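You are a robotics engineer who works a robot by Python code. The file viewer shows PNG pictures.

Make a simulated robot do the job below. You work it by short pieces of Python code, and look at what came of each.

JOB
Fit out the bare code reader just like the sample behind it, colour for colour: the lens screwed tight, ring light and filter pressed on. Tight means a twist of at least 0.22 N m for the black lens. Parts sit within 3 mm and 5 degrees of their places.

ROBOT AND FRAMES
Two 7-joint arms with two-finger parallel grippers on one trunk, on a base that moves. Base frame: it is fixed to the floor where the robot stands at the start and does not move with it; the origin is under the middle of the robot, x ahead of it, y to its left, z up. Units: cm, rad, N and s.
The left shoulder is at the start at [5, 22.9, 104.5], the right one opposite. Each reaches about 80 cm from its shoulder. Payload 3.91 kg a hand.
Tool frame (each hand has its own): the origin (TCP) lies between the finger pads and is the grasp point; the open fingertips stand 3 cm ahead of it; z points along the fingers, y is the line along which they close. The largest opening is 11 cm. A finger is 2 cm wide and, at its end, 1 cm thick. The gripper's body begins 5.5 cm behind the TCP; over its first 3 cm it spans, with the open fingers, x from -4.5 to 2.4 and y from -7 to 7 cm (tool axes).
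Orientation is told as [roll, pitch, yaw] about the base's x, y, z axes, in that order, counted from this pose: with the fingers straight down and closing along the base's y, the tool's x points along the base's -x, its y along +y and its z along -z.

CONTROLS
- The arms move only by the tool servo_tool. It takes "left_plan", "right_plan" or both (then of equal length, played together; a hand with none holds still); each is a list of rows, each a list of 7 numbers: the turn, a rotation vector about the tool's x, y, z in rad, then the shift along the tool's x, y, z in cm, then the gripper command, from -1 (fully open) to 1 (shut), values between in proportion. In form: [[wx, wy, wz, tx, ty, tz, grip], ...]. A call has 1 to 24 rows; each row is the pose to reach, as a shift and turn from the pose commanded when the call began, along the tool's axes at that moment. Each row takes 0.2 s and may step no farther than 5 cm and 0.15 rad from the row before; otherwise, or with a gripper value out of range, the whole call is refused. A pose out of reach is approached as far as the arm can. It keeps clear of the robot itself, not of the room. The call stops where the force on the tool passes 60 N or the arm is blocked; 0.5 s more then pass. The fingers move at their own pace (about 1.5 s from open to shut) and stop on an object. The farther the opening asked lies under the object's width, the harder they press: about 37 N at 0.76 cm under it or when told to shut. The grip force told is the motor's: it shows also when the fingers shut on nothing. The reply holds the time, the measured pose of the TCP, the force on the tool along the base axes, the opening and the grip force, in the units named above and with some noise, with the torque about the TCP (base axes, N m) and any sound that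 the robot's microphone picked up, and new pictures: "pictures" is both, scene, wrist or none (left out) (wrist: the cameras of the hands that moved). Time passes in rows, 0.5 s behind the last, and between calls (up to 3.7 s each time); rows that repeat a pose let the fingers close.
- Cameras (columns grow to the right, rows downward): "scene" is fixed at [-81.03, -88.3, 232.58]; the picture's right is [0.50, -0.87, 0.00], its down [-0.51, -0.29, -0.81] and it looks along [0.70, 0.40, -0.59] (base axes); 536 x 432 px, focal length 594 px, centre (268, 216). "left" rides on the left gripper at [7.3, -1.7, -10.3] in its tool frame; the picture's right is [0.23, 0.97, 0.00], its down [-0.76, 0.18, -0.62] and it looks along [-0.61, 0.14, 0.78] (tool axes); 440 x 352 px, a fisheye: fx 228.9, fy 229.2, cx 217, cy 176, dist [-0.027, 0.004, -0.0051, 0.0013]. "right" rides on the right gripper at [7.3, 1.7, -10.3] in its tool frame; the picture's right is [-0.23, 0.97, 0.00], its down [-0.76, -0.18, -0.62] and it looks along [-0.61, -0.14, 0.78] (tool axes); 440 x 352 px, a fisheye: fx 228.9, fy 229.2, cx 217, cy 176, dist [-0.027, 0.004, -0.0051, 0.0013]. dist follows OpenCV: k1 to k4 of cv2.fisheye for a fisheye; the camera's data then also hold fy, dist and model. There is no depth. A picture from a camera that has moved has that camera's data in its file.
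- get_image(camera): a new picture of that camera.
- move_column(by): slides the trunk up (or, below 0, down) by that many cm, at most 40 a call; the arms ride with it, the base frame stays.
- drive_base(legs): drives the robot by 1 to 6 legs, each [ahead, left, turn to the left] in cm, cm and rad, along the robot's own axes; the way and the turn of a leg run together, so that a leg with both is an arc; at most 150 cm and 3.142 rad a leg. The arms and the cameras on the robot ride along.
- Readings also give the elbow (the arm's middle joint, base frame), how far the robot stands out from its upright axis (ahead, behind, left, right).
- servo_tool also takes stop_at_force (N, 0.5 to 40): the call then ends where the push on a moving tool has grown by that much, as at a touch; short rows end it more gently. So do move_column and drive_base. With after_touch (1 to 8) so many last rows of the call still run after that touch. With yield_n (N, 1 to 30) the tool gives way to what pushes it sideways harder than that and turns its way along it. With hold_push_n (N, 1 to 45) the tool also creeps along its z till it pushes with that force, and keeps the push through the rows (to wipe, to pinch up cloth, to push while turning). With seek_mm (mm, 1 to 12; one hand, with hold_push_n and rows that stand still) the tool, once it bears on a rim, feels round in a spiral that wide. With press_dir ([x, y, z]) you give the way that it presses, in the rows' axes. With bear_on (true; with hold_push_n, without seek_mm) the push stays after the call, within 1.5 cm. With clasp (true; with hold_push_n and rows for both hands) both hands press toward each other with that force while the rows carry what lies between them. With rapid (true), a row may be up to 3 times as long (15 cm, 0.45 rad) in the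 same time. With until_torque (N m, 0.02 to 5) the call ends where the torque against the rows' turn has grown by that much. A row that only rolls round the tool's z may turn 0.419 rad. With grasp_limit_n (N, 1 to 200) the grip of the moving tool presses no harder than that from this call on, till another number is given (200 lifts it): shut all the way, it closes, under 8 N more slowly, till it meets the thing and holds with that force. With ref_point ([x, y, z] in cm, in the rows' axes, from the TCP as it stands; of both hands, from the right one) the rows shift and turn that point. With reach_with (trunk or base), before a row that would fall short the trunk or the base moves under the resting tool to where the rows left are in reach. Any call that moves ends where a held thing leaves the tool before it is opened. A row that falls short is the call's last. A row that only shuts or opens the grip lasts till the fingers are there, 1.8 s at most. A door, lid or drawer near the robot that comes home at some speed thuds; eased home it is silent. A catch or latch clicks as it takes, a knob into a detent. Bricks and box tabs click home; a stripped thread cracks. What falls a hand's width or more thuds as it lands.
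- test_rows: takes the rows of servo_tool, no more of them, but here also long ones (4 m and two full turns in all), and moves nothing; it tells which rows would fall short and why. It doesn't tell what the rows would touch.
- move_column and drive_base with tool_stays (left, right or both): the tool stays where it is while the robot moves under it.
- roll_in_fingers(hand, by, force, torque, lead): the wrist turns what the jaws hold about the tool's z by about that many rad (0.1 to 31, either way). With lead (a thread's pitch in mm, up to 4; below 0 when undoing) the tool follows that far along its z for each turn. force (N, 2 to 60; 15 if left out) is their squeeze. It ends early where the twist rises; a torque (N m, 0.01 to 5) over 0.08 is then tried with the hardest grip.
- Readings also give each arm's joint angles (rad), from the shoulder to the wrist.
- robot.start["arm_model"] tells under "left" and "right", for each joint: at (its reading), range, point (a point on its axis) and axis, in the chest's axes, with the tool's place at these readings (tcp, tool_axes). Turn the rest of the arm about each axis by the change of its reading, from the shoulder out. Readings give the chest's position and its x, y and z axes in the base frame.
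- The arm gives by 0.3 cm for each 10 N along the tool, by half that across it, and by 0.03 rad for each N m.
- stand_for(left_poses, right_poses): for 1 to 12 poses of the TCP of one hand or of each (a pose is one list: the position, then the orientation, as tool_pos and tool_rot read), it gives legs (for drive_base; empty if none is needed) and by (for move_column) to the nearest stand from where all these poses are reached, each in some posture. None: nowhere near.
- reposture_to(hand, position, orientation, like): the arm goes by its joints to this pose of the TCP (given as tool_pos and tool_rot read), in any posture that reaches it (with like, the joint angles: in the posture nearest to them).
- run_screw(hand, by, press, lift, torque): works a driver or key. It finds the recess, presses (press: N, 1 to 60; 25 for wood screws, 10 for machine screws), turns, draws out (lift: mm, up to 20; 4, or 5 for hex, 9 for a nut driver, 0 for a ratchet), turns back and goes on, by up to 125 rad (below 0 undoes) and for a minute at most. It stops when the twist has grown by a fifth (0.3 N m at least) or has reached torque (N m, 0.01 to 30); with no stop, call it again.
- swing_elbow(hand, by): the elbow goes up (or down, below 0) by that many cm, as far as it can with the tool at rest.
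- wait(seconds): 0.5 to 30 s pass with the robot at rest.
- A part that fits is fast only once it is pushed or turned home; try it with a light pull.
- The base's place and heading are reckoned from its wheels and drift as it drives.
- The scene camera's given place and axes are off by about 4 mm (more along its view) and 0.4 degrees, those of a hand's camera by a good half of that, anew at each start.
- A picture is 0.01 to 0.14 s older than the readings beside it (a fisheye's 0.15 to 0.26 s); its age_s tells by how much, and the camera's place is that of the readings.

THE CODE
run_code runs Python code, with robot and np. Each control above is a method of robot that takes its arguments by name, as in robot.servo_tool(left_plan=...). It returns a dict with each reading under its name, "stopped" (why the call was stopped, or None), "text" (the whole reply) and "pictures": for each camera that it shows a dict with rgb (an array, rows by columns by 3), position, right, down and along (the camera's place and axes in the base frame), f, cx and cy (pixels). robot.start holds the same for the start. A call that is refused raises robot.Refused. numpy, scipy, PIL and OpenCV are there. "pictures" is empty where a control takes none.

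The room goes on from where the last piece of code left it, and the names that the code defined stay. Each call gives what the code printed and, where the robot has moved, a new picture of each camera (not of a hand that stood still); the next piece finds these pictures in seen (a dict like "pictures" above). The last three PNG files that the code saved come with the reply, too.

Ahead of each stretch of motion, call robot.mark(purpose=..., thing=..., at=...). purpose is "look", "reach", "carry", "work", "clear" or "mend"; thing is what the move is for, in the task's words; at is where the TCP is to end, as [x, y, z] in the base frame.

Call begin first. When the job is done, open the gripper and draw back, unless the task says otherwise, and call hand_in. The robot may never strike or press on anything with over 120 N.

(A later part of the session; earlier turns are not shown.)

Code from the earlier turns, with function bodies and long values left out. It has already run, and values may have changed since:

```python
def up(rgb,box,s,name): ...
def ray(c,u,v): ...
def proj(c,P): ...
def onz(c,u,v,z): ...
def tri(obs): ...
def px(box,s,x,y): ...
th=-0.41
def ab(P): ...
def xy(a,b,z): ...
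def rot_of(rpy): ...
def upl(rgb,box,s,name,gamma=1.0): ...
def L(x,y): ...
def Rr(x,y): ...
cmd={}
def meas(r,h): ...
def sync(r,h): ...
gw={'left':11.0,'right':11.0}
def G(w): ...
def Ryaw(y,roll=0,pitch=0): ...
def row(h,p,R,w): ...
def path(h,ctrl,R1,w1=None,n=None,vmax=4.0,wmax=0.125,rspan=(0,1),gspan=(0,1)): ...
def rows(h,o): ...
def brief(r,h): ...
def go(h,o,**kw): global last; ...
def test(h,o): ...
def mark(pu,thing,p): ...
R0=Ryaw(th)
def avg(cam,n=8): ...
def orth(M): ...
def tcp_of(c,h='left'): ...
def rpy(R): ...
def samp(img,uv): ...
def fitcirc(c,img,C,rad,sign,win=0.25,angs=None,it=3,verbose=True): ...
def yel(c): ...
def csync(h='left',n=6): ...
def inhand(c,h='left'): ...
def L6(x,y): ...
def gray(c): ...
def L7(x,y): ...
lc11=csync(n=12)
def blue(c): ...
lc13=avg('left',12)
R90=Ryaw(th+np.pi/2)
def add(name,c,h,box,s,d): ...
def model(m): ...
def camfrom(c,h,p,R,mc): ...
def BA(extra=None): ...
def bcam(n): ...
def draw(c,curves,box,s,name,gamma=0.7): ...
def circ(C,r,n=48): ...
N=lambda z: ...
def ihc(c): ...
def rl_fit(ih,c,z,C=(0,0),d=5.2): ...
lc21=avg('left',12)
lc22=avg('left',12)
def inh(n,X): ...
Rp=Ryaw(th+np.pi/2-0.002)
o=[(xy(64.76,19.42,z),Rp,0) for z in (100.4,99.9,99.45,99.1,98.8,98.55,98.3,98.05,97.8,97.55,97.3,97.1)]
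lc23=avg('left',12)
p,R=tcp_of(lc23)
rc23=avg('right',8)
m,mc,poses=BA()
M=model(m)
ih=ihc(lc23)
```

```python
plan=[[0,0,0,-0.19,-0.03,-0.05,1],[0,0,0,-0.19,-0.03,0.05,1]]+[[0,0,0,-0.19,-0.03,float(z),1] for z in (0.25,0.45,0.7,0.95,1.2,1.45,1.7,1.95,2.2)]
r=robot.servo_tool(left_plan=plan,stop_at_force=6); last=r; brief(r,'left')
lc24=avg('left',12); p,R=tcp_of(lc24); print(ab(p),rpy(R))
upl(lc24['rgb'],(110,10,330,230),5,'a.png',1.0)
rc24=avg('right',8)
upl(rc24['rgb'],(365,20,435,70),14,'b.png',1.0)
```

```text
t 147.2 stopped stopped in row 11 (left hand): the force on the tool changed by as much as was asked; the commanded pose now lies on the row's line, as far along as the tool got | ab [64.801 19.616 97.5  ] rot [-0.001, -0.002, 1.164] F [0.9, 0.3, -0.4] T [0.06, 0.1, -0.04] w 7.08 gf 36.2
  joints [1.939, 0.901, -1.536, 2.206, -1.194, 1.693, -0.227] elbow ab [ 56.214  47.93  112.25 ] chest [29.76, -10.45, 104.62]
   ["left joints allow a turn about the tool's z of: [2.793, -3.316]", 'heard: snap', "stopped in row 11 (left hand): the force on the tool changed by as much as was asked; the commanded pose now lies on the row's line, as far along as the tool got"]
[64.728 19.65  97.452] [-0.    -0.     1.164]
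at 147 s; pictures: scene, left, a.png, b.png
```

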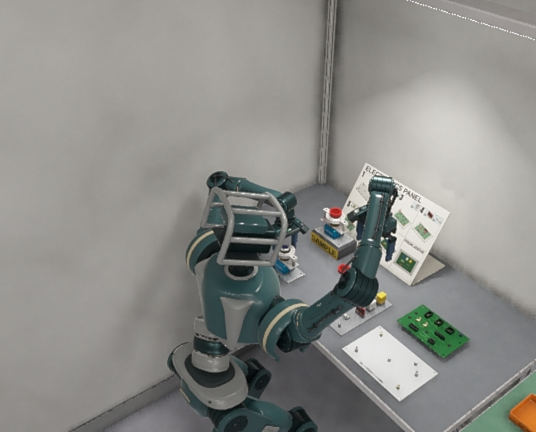

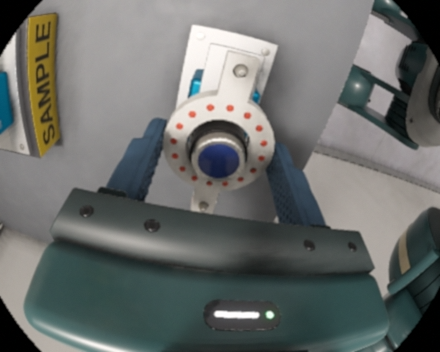

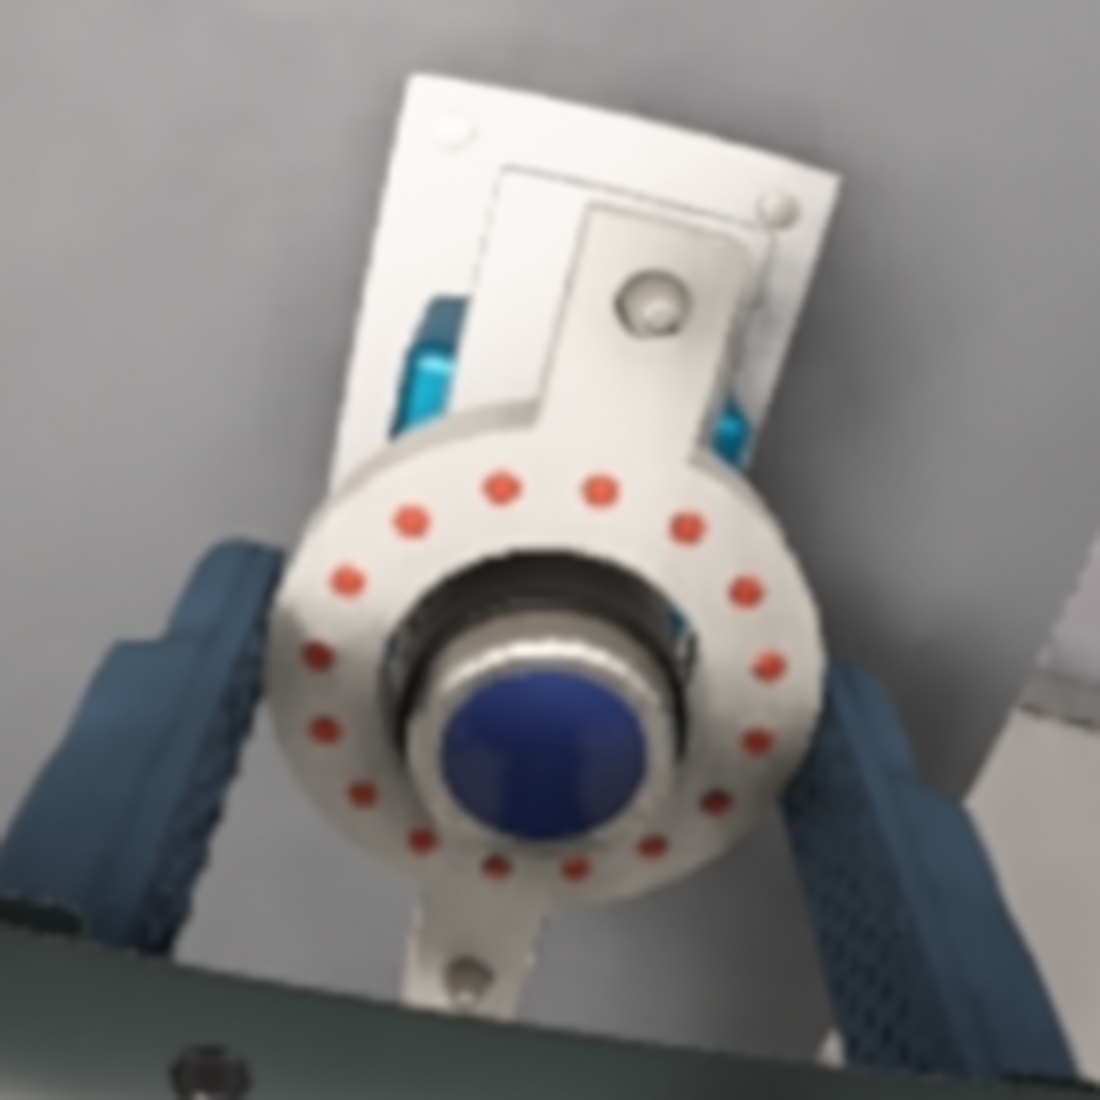

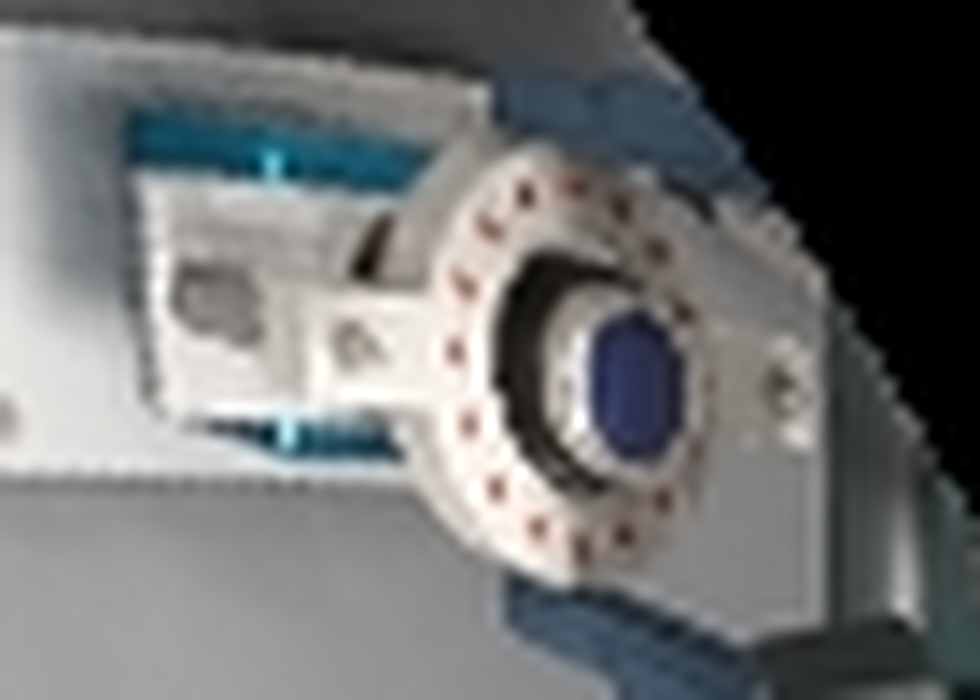

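```python
mark("work","ring light",xy(64.77,19.45,97.4))
r=robot.servo_tool(left_plan=[[0,0,0,0,0,0,1]]*5,hold_push_n=15); last=r; brief(r,'left')
F=r['left_ft_force'][2]
up_=F*0.03+0.13
r=robot.servo_tool(left_plan=[[0,0,0,0,0,-float(up_*k),1] for k in (0.5,0.85,1,1,1)]); last=r; brief(r,'left')
lc25=avg('left',12); p,R=tcp_of(lc25); print(ab(p),rpy(R))
upl(lc25['rgb'],(110,10,330,230),5,'a.png',1.0)
```

```text
t 148.3 stopped None | ab [64.801 19.616 97.5  ] rot [-0.002, -0.002, 1.164] F [2.6, 3.2, 15.8] T [0.09, 0.24, -0.08] w 7.08 gf 37.2
  joints [1.936, 0.899, -1.532, 2.206, -1.196, 1.695, -0.227] elbow ab [ 56.273  47.944 112.18 ] chest [29.72, -10.42, 104.62]
   ['left_mean force: [3.13, 2.45, 13.18]', 'right_mean force: [-0.09, 0.06, 0.07]', "left joints allow a turn about the tool's z of: [2.793, -3.316]"]
t 149.4 stopped None | ab [64.801 19.616 97.5  ] rot [-0.001, -0.002, 1.164] F [-0.6, -0.8, 0.3] T [0.01, 0.07, -0.02] w 7.08 gf 36.9
  joints [1.936, 0.901, -1.532, 2.206, -1.194, 1.695, -0.227] elbow ab [ 56.192  48.029 112.19 ] chest [29.76, -10.45, 104.62]
   ['left_mean force: [0.03, -0.25, -0.23]', 'right_mean force: [-0.3, -0.35, -0.28]', "left joints allow a turn about the tool's z of: [2.793, -3.316]"]
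[64.727 19.652 97.444] [-0.    -0.001  1.164]
at 149 s; pictures: scene, a.png
```

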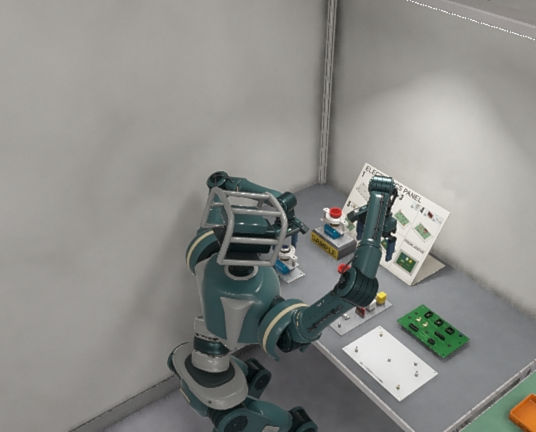

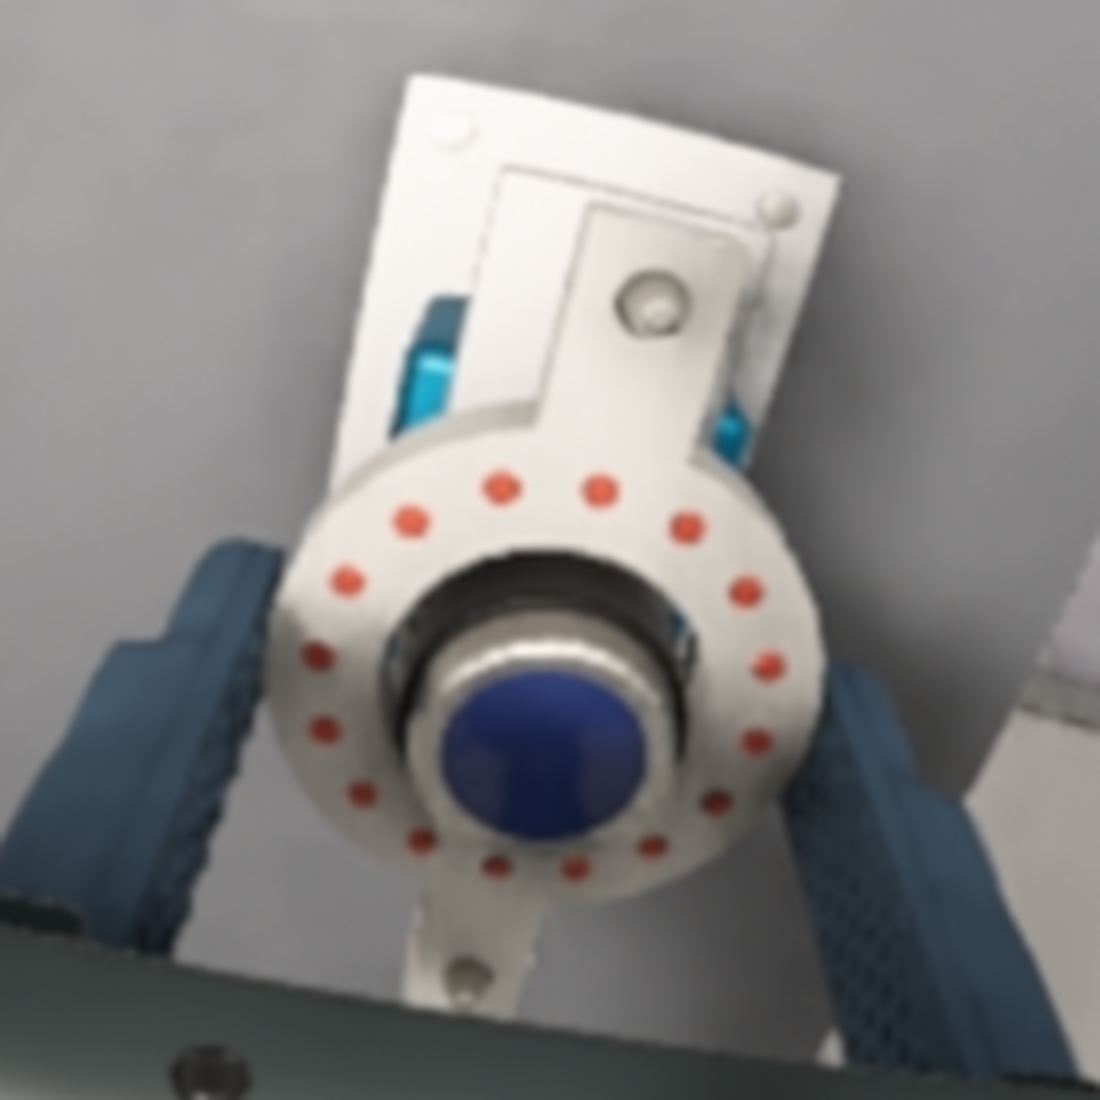

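```python
r=robot.servo_tool(left_plan=[[0,0,0,0,0,-float(d),1] for d in (0.1,0.18,0.22,0.22,0.22)],stop_at_force=6); last=r; brief(r,'left')
lc26=avg('left',6); p,R=tcp_of(lc26); print(ab(p),rpy(R), np.abs(lc26['rgb']-lc25['rgb'])[20:120,180:280].mean())
# red filter and sample geometry from earlier views
c11=bcam('11');c1=bcam('1');cr=bcam('r1')
def red(c): a=c['rgb']; return a[...,0]-(a[...,1]+a[...,2])/2
upl(lc11['rgb'],(65,110,135,175),13,'a.png',0.9)
upl(lc13['rgb'],(45,140,115,205),13,'b.png',0.9)
for z in (86.6,86.9,87.2):
    print(z)
    for c,uv in ((c11,(98,143)),(c1,(167.3,116.3)),(cr,(339,107.6))):
        fitcirc(c,c['rgb'][...,1],onz(c,*uv,z),1.4,1,win=0.35)
```

```text
t 150.7 stopped stopped in row 4 (left hand): the force on the tool changed by as much as was asked; the commanded pose now lies on the row's line, as far along as the tool got | ab [64.801 19.616 97.5  ] rot [-0.001, -0.002, 1.164] F [-0.3, 0.4, -0.9] T [0.04, 0.08, -0.03] w 7.08 gf 36.9
  joints [1.934, 0.901, -1.531, 2.206, -1.196, 1.695, -0.227] elbow ab [ 56.192  48.029 112.19 ] chest [29.76, -10.44, 104.63]
   ["left joints allow a turn about the tool's z of: [2.793, -3.316]", "stopped in row 4 (left hand): the force on the tool changed by as much as was asked; the commanded pose now lies on the row's line, as far along as the tool got"]
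[64.719 19.649 97.444] [-0.    -0.001  1.164] 0.9807527777777778
86.6
circle [82.508  5.407 86.6  ] dia 3.303 rms 0.018 60
circle [82.282  5.579 86.6  ] dia 3.144 rms 0.02 60
circle [82.43   5.759 86.6  ] dia 3.243 rms 0.043 60
86.9
circle [82.294  5.565 86.9  ] dia 3.252 rms 0.017 60
circle [82.14   5.621 86.9  ] dia 3.12 rms 0.019 60
circle [82.281  5.602 86.9  ] dia 3.221 rms 0.043 60
87.2
circle [82.079  5.724 87.2  ] dia 3.203 rms 0.017 60
circle [81.998  5.662 87.2  ] dia 3.096 rms 0.019 60
circle [82.133  5.446 87.2  ] dia 3.201 rms 0.043 60
at 151 s; pictures: scene, a.png, b.png
```

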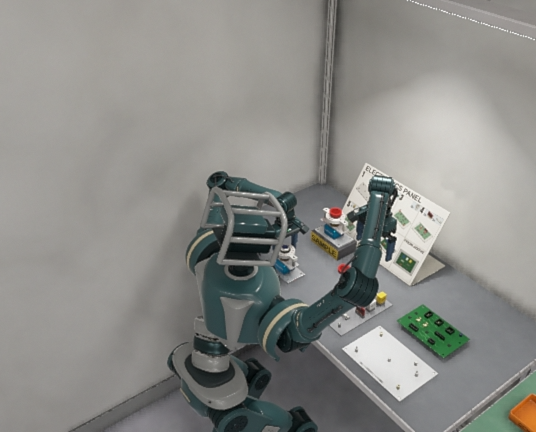

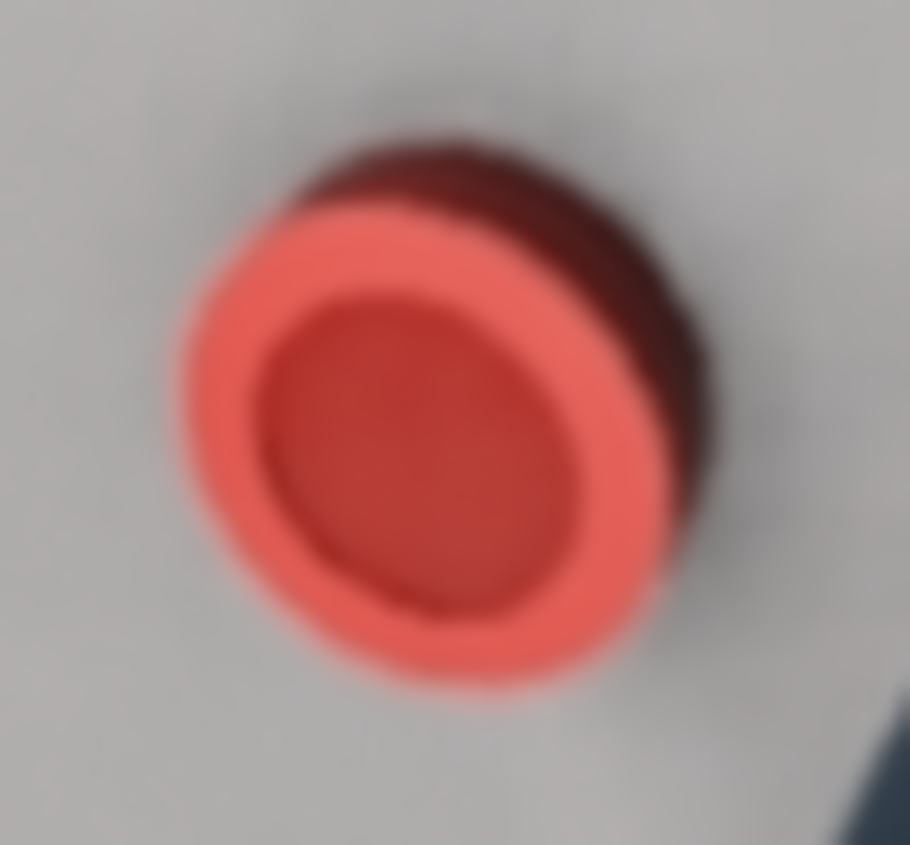

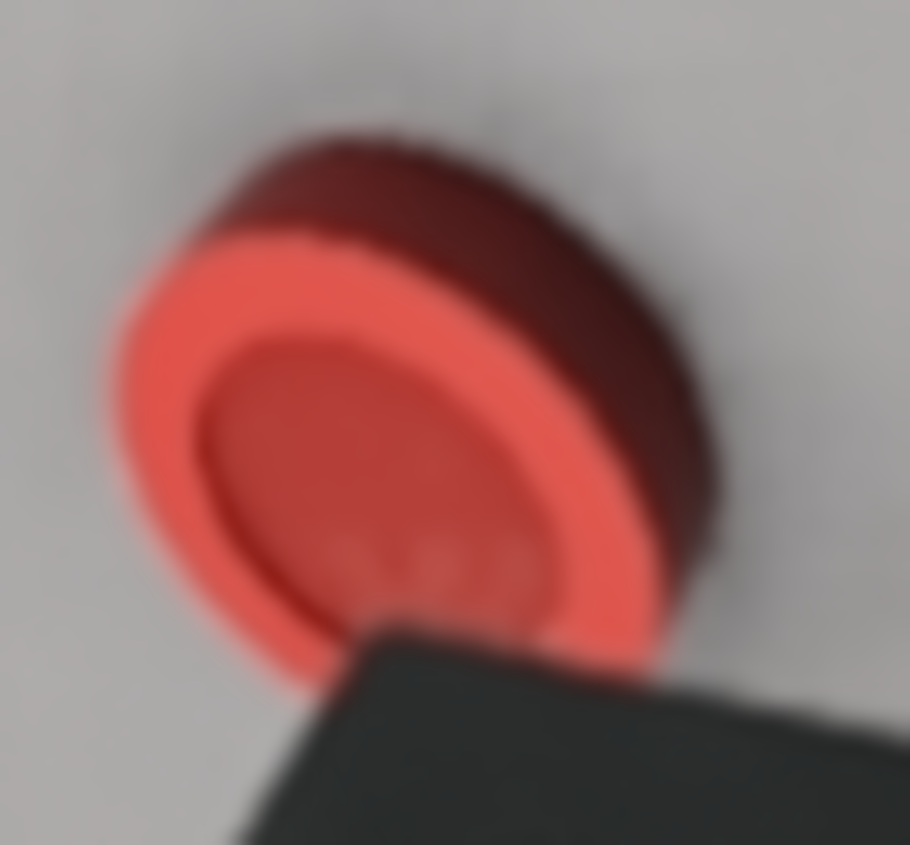

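```python
cmd['left']=(xy(64.77,19.55,97.47),Ryaw(1.164,-0.001,-0.001)); gw['left']=0
p,Rc=cmd['left']
mark("clear","ring light",xy(64.8,19.5,102))
go('left',[(p,Rc,8.6)]*2)
lc27=avg('left',8)
upl(lc27['rgb'],(110,10,330,230),5,'a.png',1.0)
o=path('left',[xy(64.77,19.5,104),xy(70,10,105),xy(81.5,5.6,102),xy(82.25,5.6,93.0)],R90,w1=6.6,vmax=3.6,gspan=(0.25,0.8))
for x in o: print(ab(x[0]))
test('left',o)
mark("reach","red filter",xy(82.25,5.6,89.1))
go('left',o)
lc28=avg('left',12); p,R=tcp_of(lc28); print(ab(p),rpy(R))
upl(lc28['rgb'],(110,10,330,230),5,'b.png',1.0)
rc28=avg('right',12)
upl(rc28['rgb'],(365,20,435,70),14,'c.png',1.0)
```

```text
t 151.5 stopped None | ab [64.805 19.607 97.51 ] rot [-0.001, -0.002, 1.164] F [0.6, 0.0, -0.6] T [0.04, -0.01, 0.03] w 8.61 gf 0.0
  joints [1.934, 0.901, -1.531, 2.206, -1.196, 1.695, -0.227] elbow ab [ 56.192  48.029 112.19 ] chest [29.76, -10.44, 104.62]
   ['left_mean force: [0.34, 0.03, -0.26]', 'right_mean force: [0.23, -0.14, -0.06]', "left joints allow a turn about the tool's z of: [2.793, -3.316]"]
[64.8   19.488 98.62 ]
[ 65.012  19.111 100.41 ]
[ 65.724  17.968 102.39 ]
[ 67.173  15.926 103.714]
[ 69.195  13.529 104.138]
[ 71.632  11.222 103.992]
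[ 74.379   9.244 103.485]
[ 77.128   7.667 102.389]
[ 79.44    6.566 100.539]
[80.965  5.957 98.214]
[81.768  5.695 95.955]
[82.123  5.613 94.145]
[82.25  5.6  93.  ]
every row is in reach
t 154.7 stopped None | ab [82.289  5.748 93.17 ] rot [0.005, 0.002, 1.157] F [0.0, -0.6, 0.0] T [-0.02, -0.02, -0.01] w 6.58 gf 0.0
  joints [1.775, 0.271, -1.634, 1.346, -1.374, 1.609, -0.494] elbow ab [ 66.675  31.16  110.61 ] chest [29.76, -10.44, 104.59]
   ["left joints allow a turn about the tool's z of: [2.443, -3.84]"]
[82.209  5.673 93.035] [0.004 0.003 1.155]
at 155 s; pictures: scene, left, a.png, b.png, c.png
```

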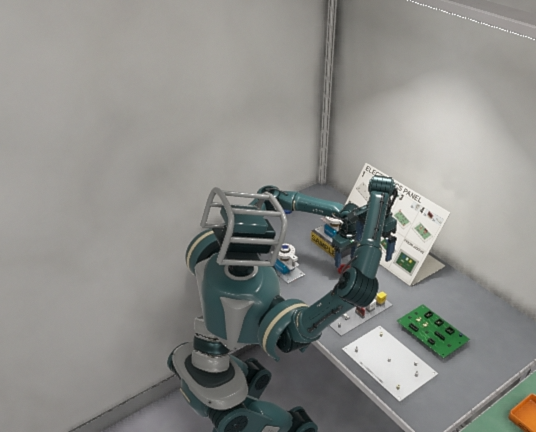

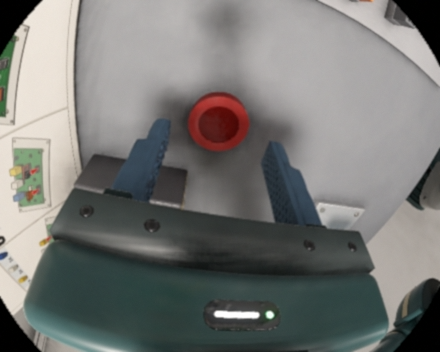

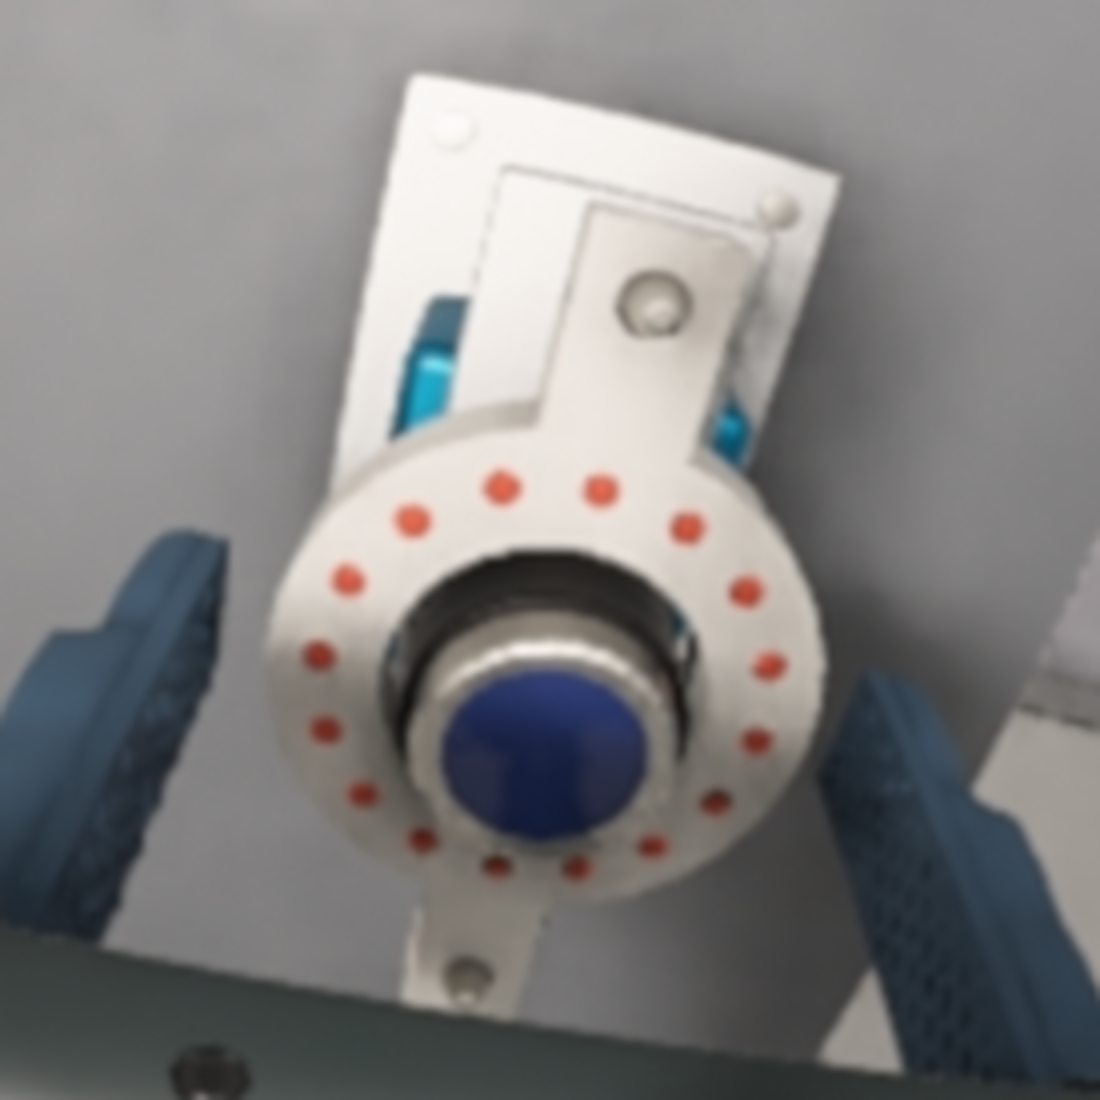

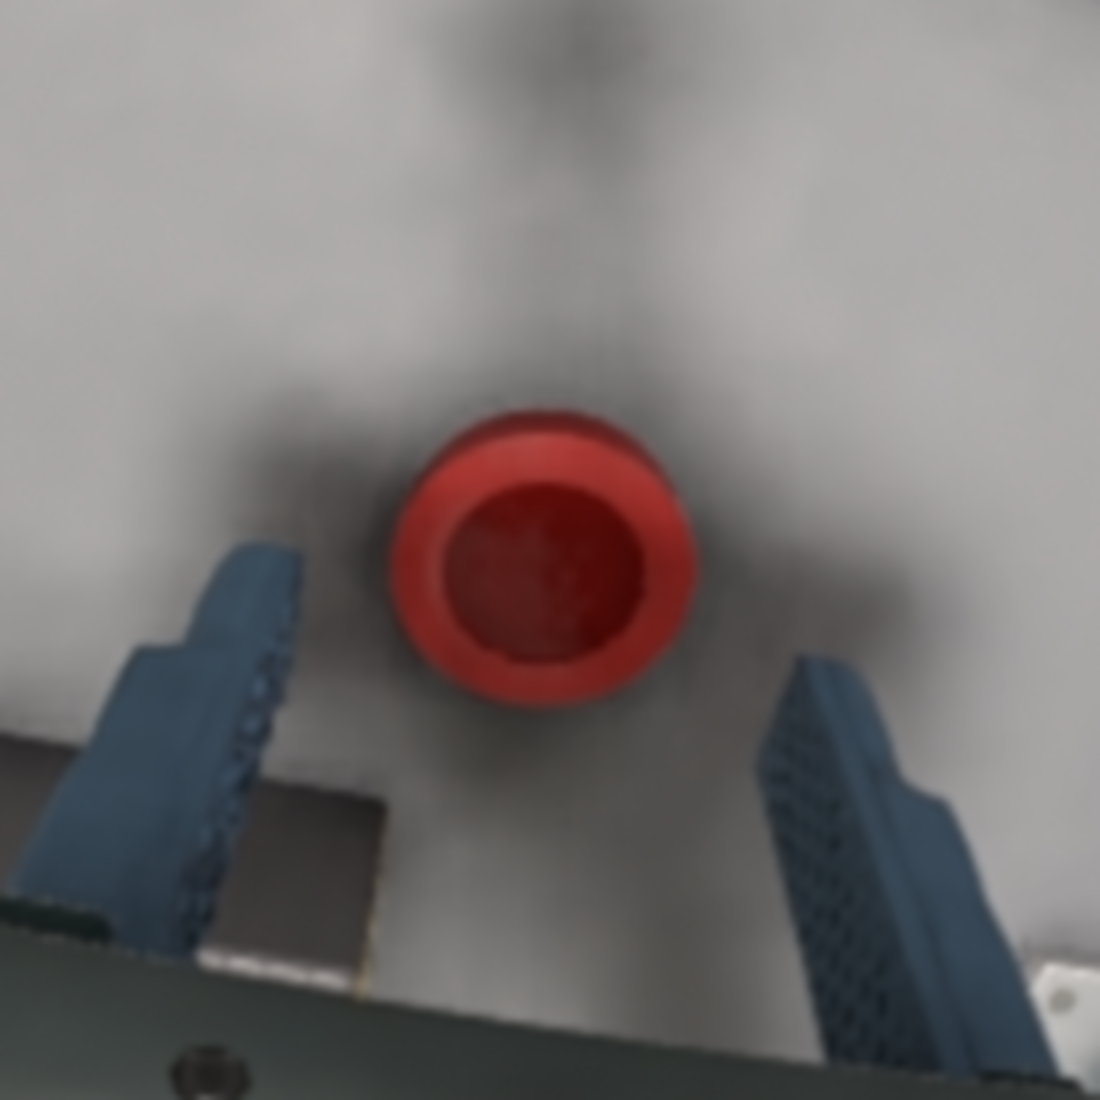

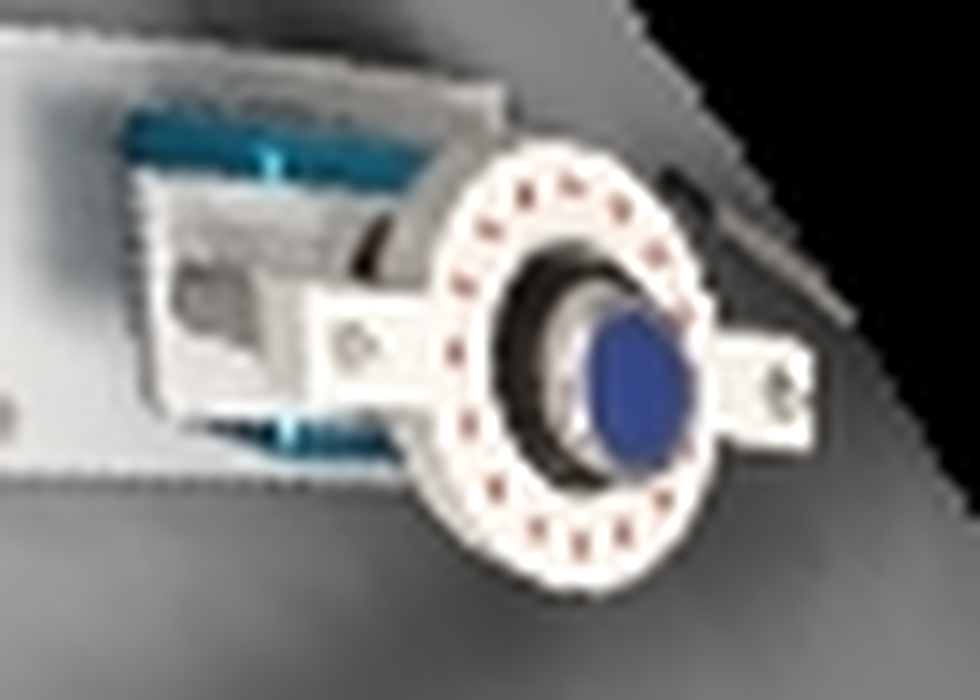

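```python
ih=ihc(lc28)
def f_fit(ih,c,z,C=(0,0),angs=None):
    Ci,ri,_=fitcirc(ih,c['rgb'][...,0],xy(C[0],C[1],z),1.6,1,win=0.25)
    Co,ro,_=fitcirc(ih,red(c),Ci,2.38,-1,win=0.2,angs=angs if angs is not None else np.r_[-90:90:5])
    return Ci,Co
for z in (-5.9,-6.1): f_fit(ih,lc28,z)
for z in (-7.2,): fitcirc(ih,red(lc28),xy(0,0,z),2.38,-1,win=0.25,angs=np.r_[125:235:5])
```

```text
circle [ 0.049  0.034 -5.9  ] dia 3.196 rms 0.015 60
circle [ 0.051  0.016 -5.9  ] dia 4.76 rms 0.007 36
circle [ 0.143  0.057 -6.1  ] dia 3.235 rms 0.015 60
circle [ 0.143  0.039 -6.1  ] dia 4.821 rms 0.007 36
circle [-0.083  0.004 -7.2  ] dia 4.443 rms 0.016 22
at 155 s; pictures: none, as the robot has not moved
```

```python
g=xy(82.23,5.66,89.08)
go('left',path('left',[g],R90,w1=5.9,vmax=1.2))
go('left',[(g,R90,0)]*3,grasp_limit_n=37)
lc29=avg('left',12); p,R=tcp_of(lc29); print(ab(p),rpy(R))
ih=ihc(lc29)
for z in (-1.9,-2.1): f_fit(ih,lc29,z,angs=np.r_[-60:60:5])
fitcirc(ih,red(lc29),xy(0,0,-3.25),2.38,-1,win=0.25,angs=np.r_[125:235:5])
upl(lc29['rgb'],(140,70,300,220),7,'a.png',0.8)
```

```text
t 156.0 stopped None | ab [82.096  5.74  89.25 ] rot [0.005, 0.0, 1.157] F [0.3, -0.2, 0.8] T [0.01, 0.03, 0.0] w 5.98 gf 0.0
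  joints [1.726, 0.274, -1.688, 1.37, -1.405, 1.531, -0.485] elbow ab [ 66.605  31.097 109.17 ] chest [29.67, -10.51, 104.76]
   ["left joints allow a turn about the tool's z of: [2.443, -3.491]"]
t 157.2 stopped None | ab [82.073  5.719 89.26 ] rot [0.005, 0.0, 1.157] F [0.7, 1.0, -0.1] T [0.01, -0.03, 0.0] w 4.67 gf 37.1
  joints [1.726, 0.274, -1.688, 1.37, -1.405, 1.531, -0.485] elbow ab [ 66.605  31.097 109.17 ] chest [29.68, -10.51, 104.74]
   ['left_mean force: [0.01, 0.09, 0.16]', 'right_mean force: [-0.06, 0.09, -0.1]', "left joints allow a turn about the tool's z of: [2.443, -3.491]"]
[82.143  5.775 89.092] [0.006 0.001 1.157]
circle [ 0.017 -0.038 -1.9  ] dia 3.175 rms 0.016 60
circle [ 0.053 -0.058 -1.9  ] dia 4.67 rms 0.011 24
circle [ 0.14  -0.008 -2.1  ] dia 3.227 rms 0.016 60
circle [ 0.174 -0.029 -2.1  ] dia 4.751 rms 0.011 24
circle [ 0.024 -0.024 -3.25 ] dia 4.65 rms 0.009 22
at 157 s; pictures: scene, left, a.png
```

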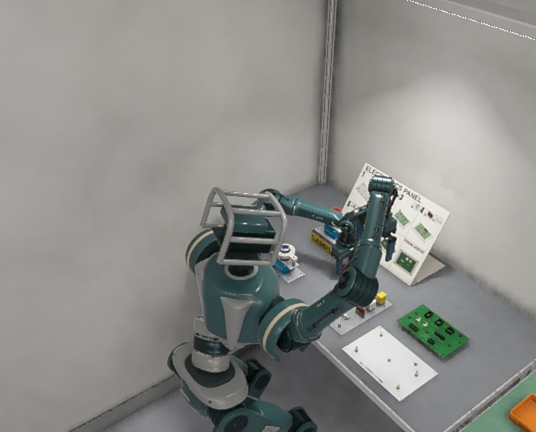

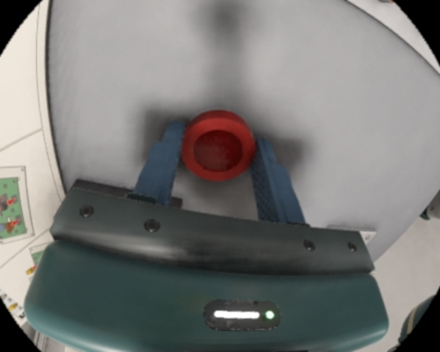

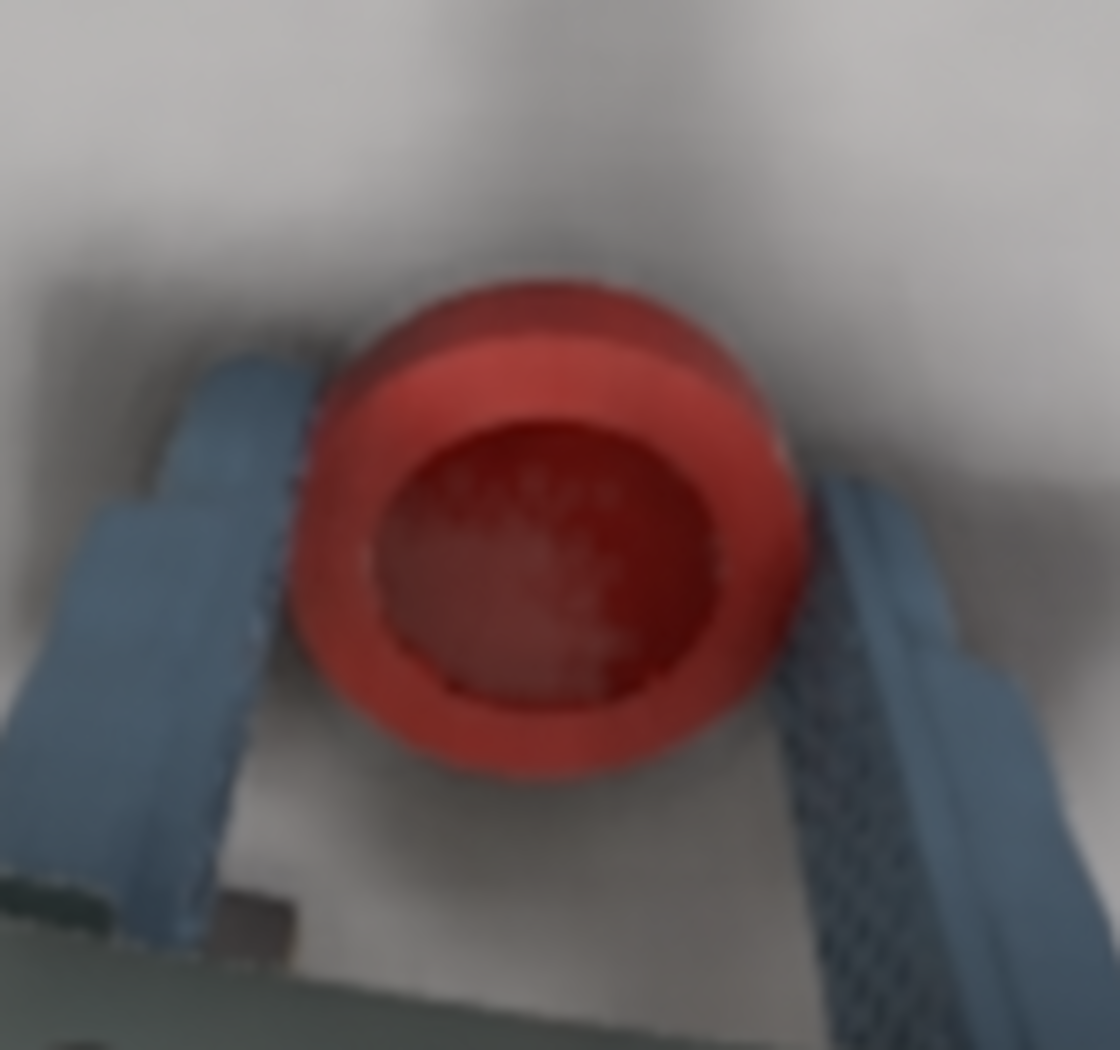

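```python
cmd['left']=(xy(82.15,5.72,89.15),Ryaw(1.157,0.004,0.0))
o=path('left',[xy(82,5.7,98),xy(73,8.5,104.5),xy(65,18.8,104),xy(64.76,19.3,100.7)],R90,vmax=3.6)
for x in o: print(ab(x[0]))
test('left',o)
mark("carry","red filter",xy(64.76,19.3,99.3))
go('left',o)
lc30=avg('left',12); p,R=tcp_of(lc30); print(ab(p),rpy(R))
upl(lc30['rgb'],(110,10,330,230),5,'a.png',1.0)
```

```text
[82.098  5.727 90.394]
[81.868  5.789 92.404]
[81.238  5.998 94.965]
[79.928  6.51  97.737]
[ 77.794   7.509 100.209]
[ 75.103   9.066 101.974]
[ 72.354  11.095 103.041]
[ 69.858  13.382 103.565]
[ 67.714  15.639 103.56 ]
[ 66.039  17.595 102.979]
[ 65.033  18.888 101.828]
[ 64.76  19.3  100.7 ]
every row is in reach
t 160.1 stopped None | ab [ 64.783  19.031 100.84 ] rot [-0.003, 0.004, 1.163] F [-1.2, 0.5, -0.5] T [0.02, 0.02, -0.01] w 4.67 gf 36.8
  joints [1.984, 0.869, -1.478, 2.154, -1.119, 1.752, -0.222] elbow ab [ 56.342  47.233 113.54 ] chest [29.64, -10.55, 104.6]
   ["left joints allow a turn about the tool's z of: [2.793, -3.665]"]
[ 64.586  19.026 100.753] [-0.003  0.004  1.163]
at 160 s; pictures: scene, left, a.png
```

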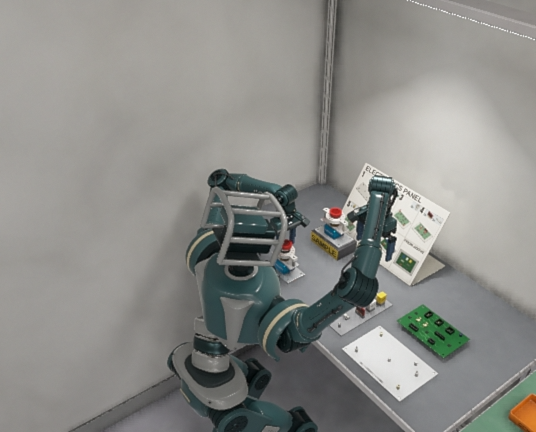

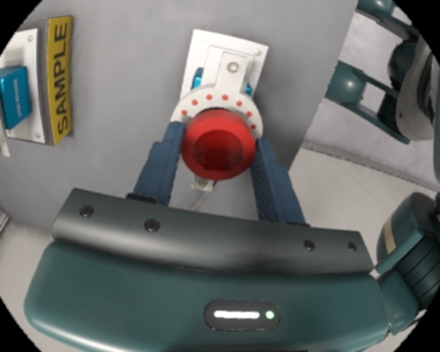

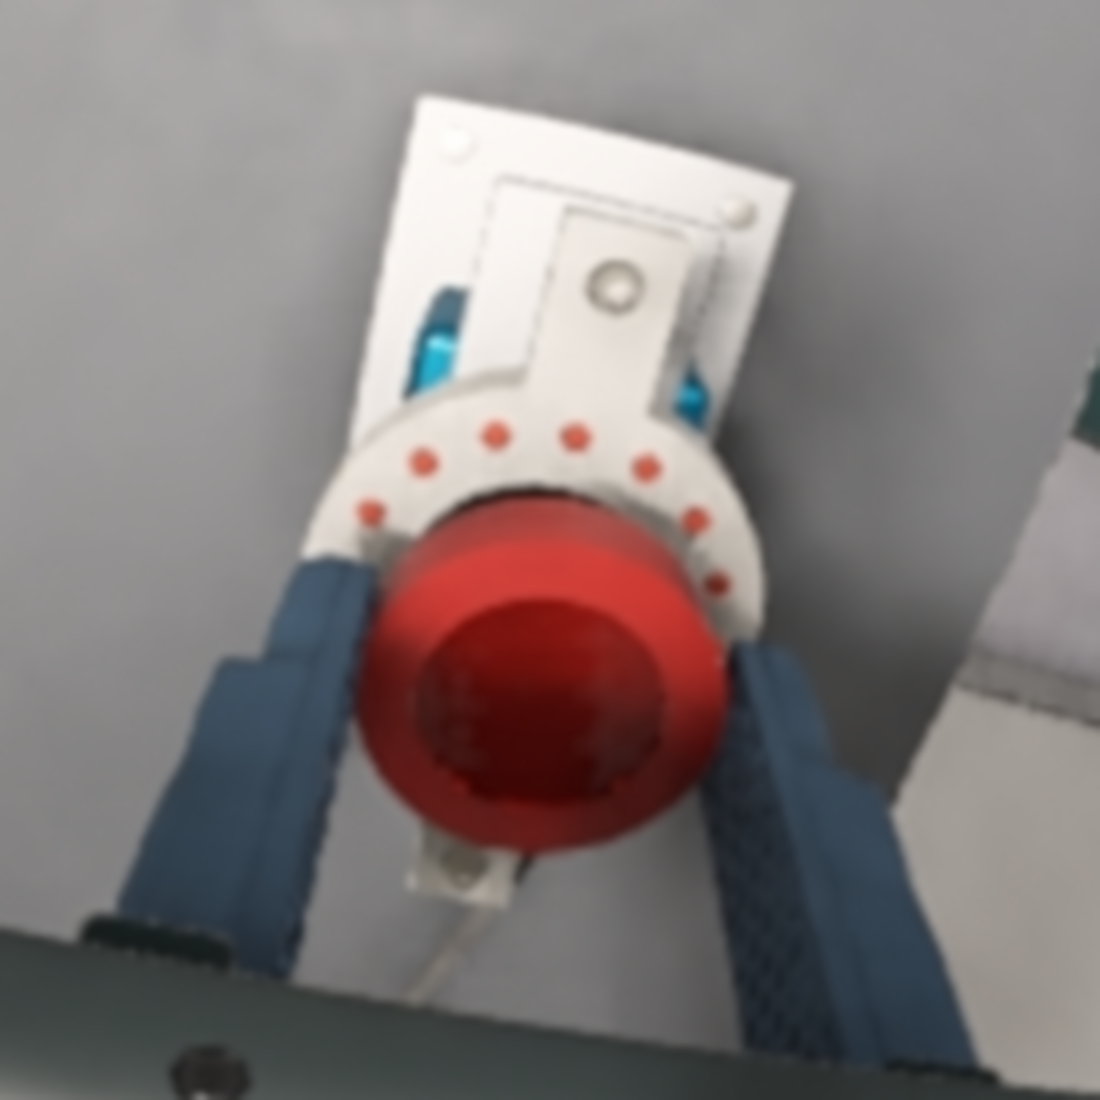

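```python
add('30',lc30,'left',(110,10),5,dict(bfr=(417,94),bnr=(796,183),tfr=(498,177),sfr=(454,143),snr=(736,211),pR=(617,289)))
add('27',lc27,'left',(110,10),5,dict(bfr=(410,72),bnr=(843,176),tfr=(503,167),sfr=(452,130),snr=(778,209),pR=(657,310)))
m,mc,poses=BA()
print('lens top in hand',inh('30',xy(m[0],m[1],96.85)))
c=bcam('27')
for z in (96.7,96.9): fitcirc(c,blue(c),xy(m[0],m[1],z),1.2,-1,win=0.3)
ih=ihc(lc30)
for z in (-2.0,): f_fit(ih,lc30,z,angs=np.r_[-60:60:5])
fitcirc(ih,red(lc30),xy(0,0,-3.27),2.38,-1,win=0.25,angs=np.r_[125:235:5])
```

```text
{'a0': np.float64(64.75), 'b0': np.float64(19.365), 'psi': np.float64(0.002), 'bx': np.float64(4.004), 'by': np.float64(7.003), 'zb': np.float64(86.478), 'sx': np.float64(3.027), 'sy': np.float64(6.023), 'zs': np.float64(86.438), 'tx': np.float64(1.965), 'ty': np.float64(5.977), 'zt': np.float64(91.363), 'd': np.float64(5.193), 'zp': np.float64(95.854), 'zn': np.float64(92.988)}
sd [0.042 0.04  0.004 0.024 0.039 0.284 0.019 0.035 0.284 0.015 0.036 0.266 0.035 0.254 0.263 0.079 0.054 0.233 0.001 0.003 0.004]
{'left': array([ 0.222, -0.118, -0.068, -0.   ,  0.002,  0.002]), 'right': array([ 0.021,  0.096,  0.073,  0.004, -0.001, -0.002])} rms px 0.30713844241184907
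14 pose [ 64.731  19.433 100.054] [ 0.    -0.     1.156] neck in hand [-0.069 -0.022 -7.066] nominal cam [ 0.176  0.109 -7.123]
9 pose [65.023 19.415 94.59 ] [-0.003 -0.004 -0.42 ] neck in hand [-0.278 -0.048 -1.601] nominal cam [-0.042  0.084 -1.658]
7 pose [65.149 19.151 96.166] [-0.001 -0.003 -0.417] neck in hand [-0.408  0.215 -3.176] nominal cam [-0.17   0.346 -3.234]
6 pose [64.944 19.381 99.851] [ 0.003  0.003 -0.412] neck in hand [-0.171 -0.033 -6.864] nominal cam [ 0.074  0.098 -6.921]
11 pose [75.913 17.716 96.099] [ 0.    -0.003 -0.411] neck in hand [-11.174   1.634  -3.077] nominal cam [-10.939   1.741  -3.151]
1 pose [ 71.734  12.666 114.597] [ 0.    -0.    -0.418] neck in hand [ -7.038   6.641 -21.609] nominal cam [ -6.786   6.753 -21.678]
r1 pose [ 66.013 -21.075 124.374] [-0.001 -0.001 -0.419] neck in hand [ -1.642  40.444 -31.363] nominal cam [ -1.592  40.499 -31.146]
15 pose [64.77  19.509 97.956] [ 0.    -0.001  1.155] neck in hand [-0.148  0.018 -4.968] nominal cam [ 0.093  0.149 -5.025]
18 pose [64.777 19.389 97.186] [-0.006 -0.013 -1.264] neck in hand [-0.056 -0.009 -4.198] nominal cam [ 0.184  0.123 -4.255]
17 pose [64.728 19.468 97.568] [ 0.    -0.003 -1.427] neck in hand [ 0.087 -0.035 -4.581] nominal cam [ 0.328  0.097 -4.637]
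19 pose [64.768 19.408 96.951] [ 0.001 -0.006  1.127] neck in hand [-0.068  0.014 -3.963] nominal cam [ 0.172  0.146 -4.02 ]
22 pose [ 64.766  19.47  100.978] [-0.002 -0.003  1.164] neck in hand [-0.127  0.028 -7.99 ] nominal cam [ 0.119  0.159 -8.047]
23 pose [64.692 19.247 99.274] [-0.003  0.     1.164] neck in hand [ 0.12  -0.038 -6.286] nominal cam [ 0.364  0.093 -6.342]
30 pose [ 64.632  19.033 100.759] [-0.003  0.005  1.163] neck in hand [ 0.371 -0.096 -7.769] nominal cam [ 0.617  0.036 -7.825]
27 pose [64.738 19.488 97.484] [-0.001  0.     1.163] neck in hand [-0.121 -0.008 -4.496] nominal cam [ 0.12   0.124 -4.553]
lens top in hand [ 0.352 -0.108 -3.907]
circle [64.735 19.452 96.7  ] dia 2.446 rms 0.009 60
circle [64.768 19.317 96.9  ] dia 2.402 rms 0.009 60
circle [ 0.043 -0.018 -2.   ] dia 3.18 rms 0.035 60
circle [ 0.117 -0.045 -2.   ] dia 4.597 rms 0.015 24
circle [-0.154 -0.074 -3.27 ] dia 4.41 rms 0.036 22
at 160 s; pictures: none, as the robot has not moved
```

```python
o=[(xy(64.84,19.56,z),R90,0) for z in (100.55,100.3,100.1,99.9,99.7,99.5,99.3,99.1,98.9)]
go('left',o,stop_at_force=5)
lc31=avg('left',12); p,R=tcp_of(lc31); print(ab(p),rpy(R))
upl(lc31['rgb'],(110,10,330,230),5,'a.png',1.0)
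rc31=avg('right',12)
upl(rc31['rgb'],(365,20,435,70),14,'b.png',1.0)
```

```text
t 162.2 stopped stopped in row 8 (left hand): the force on the tool changed by as much as was asked; the commanded pose now lies on the row's line, as far along as the tool got | ab [64.87  19.308 99.57 ] rot [0.003, 0.004, 1.164] F [-2.0, -2.8, -0.2] T [0.1, 0.18, 0.03] w 4.67 gf 36.7
  joints [1.955, 0.887, -1.489, 2.171, -1.145, 1.735, -0.229] elbow ab [ 56.402  47.924 112.64 ] chest [29.62, -10.56, 104.6]
   ["left joints allow a turn about the tool's z of: [2.793, -3.316]", 'heard: snap', "stopped in row 8 (left hand): the force on the tool changed by as much as was asked; the commanded pose now lies on the row's line, as far along as the tool got"]
[64.726 19.372 99.459] [0.003 0.004 1.163]
at 162 s; pictures: scene, left, a.png, b.png
```

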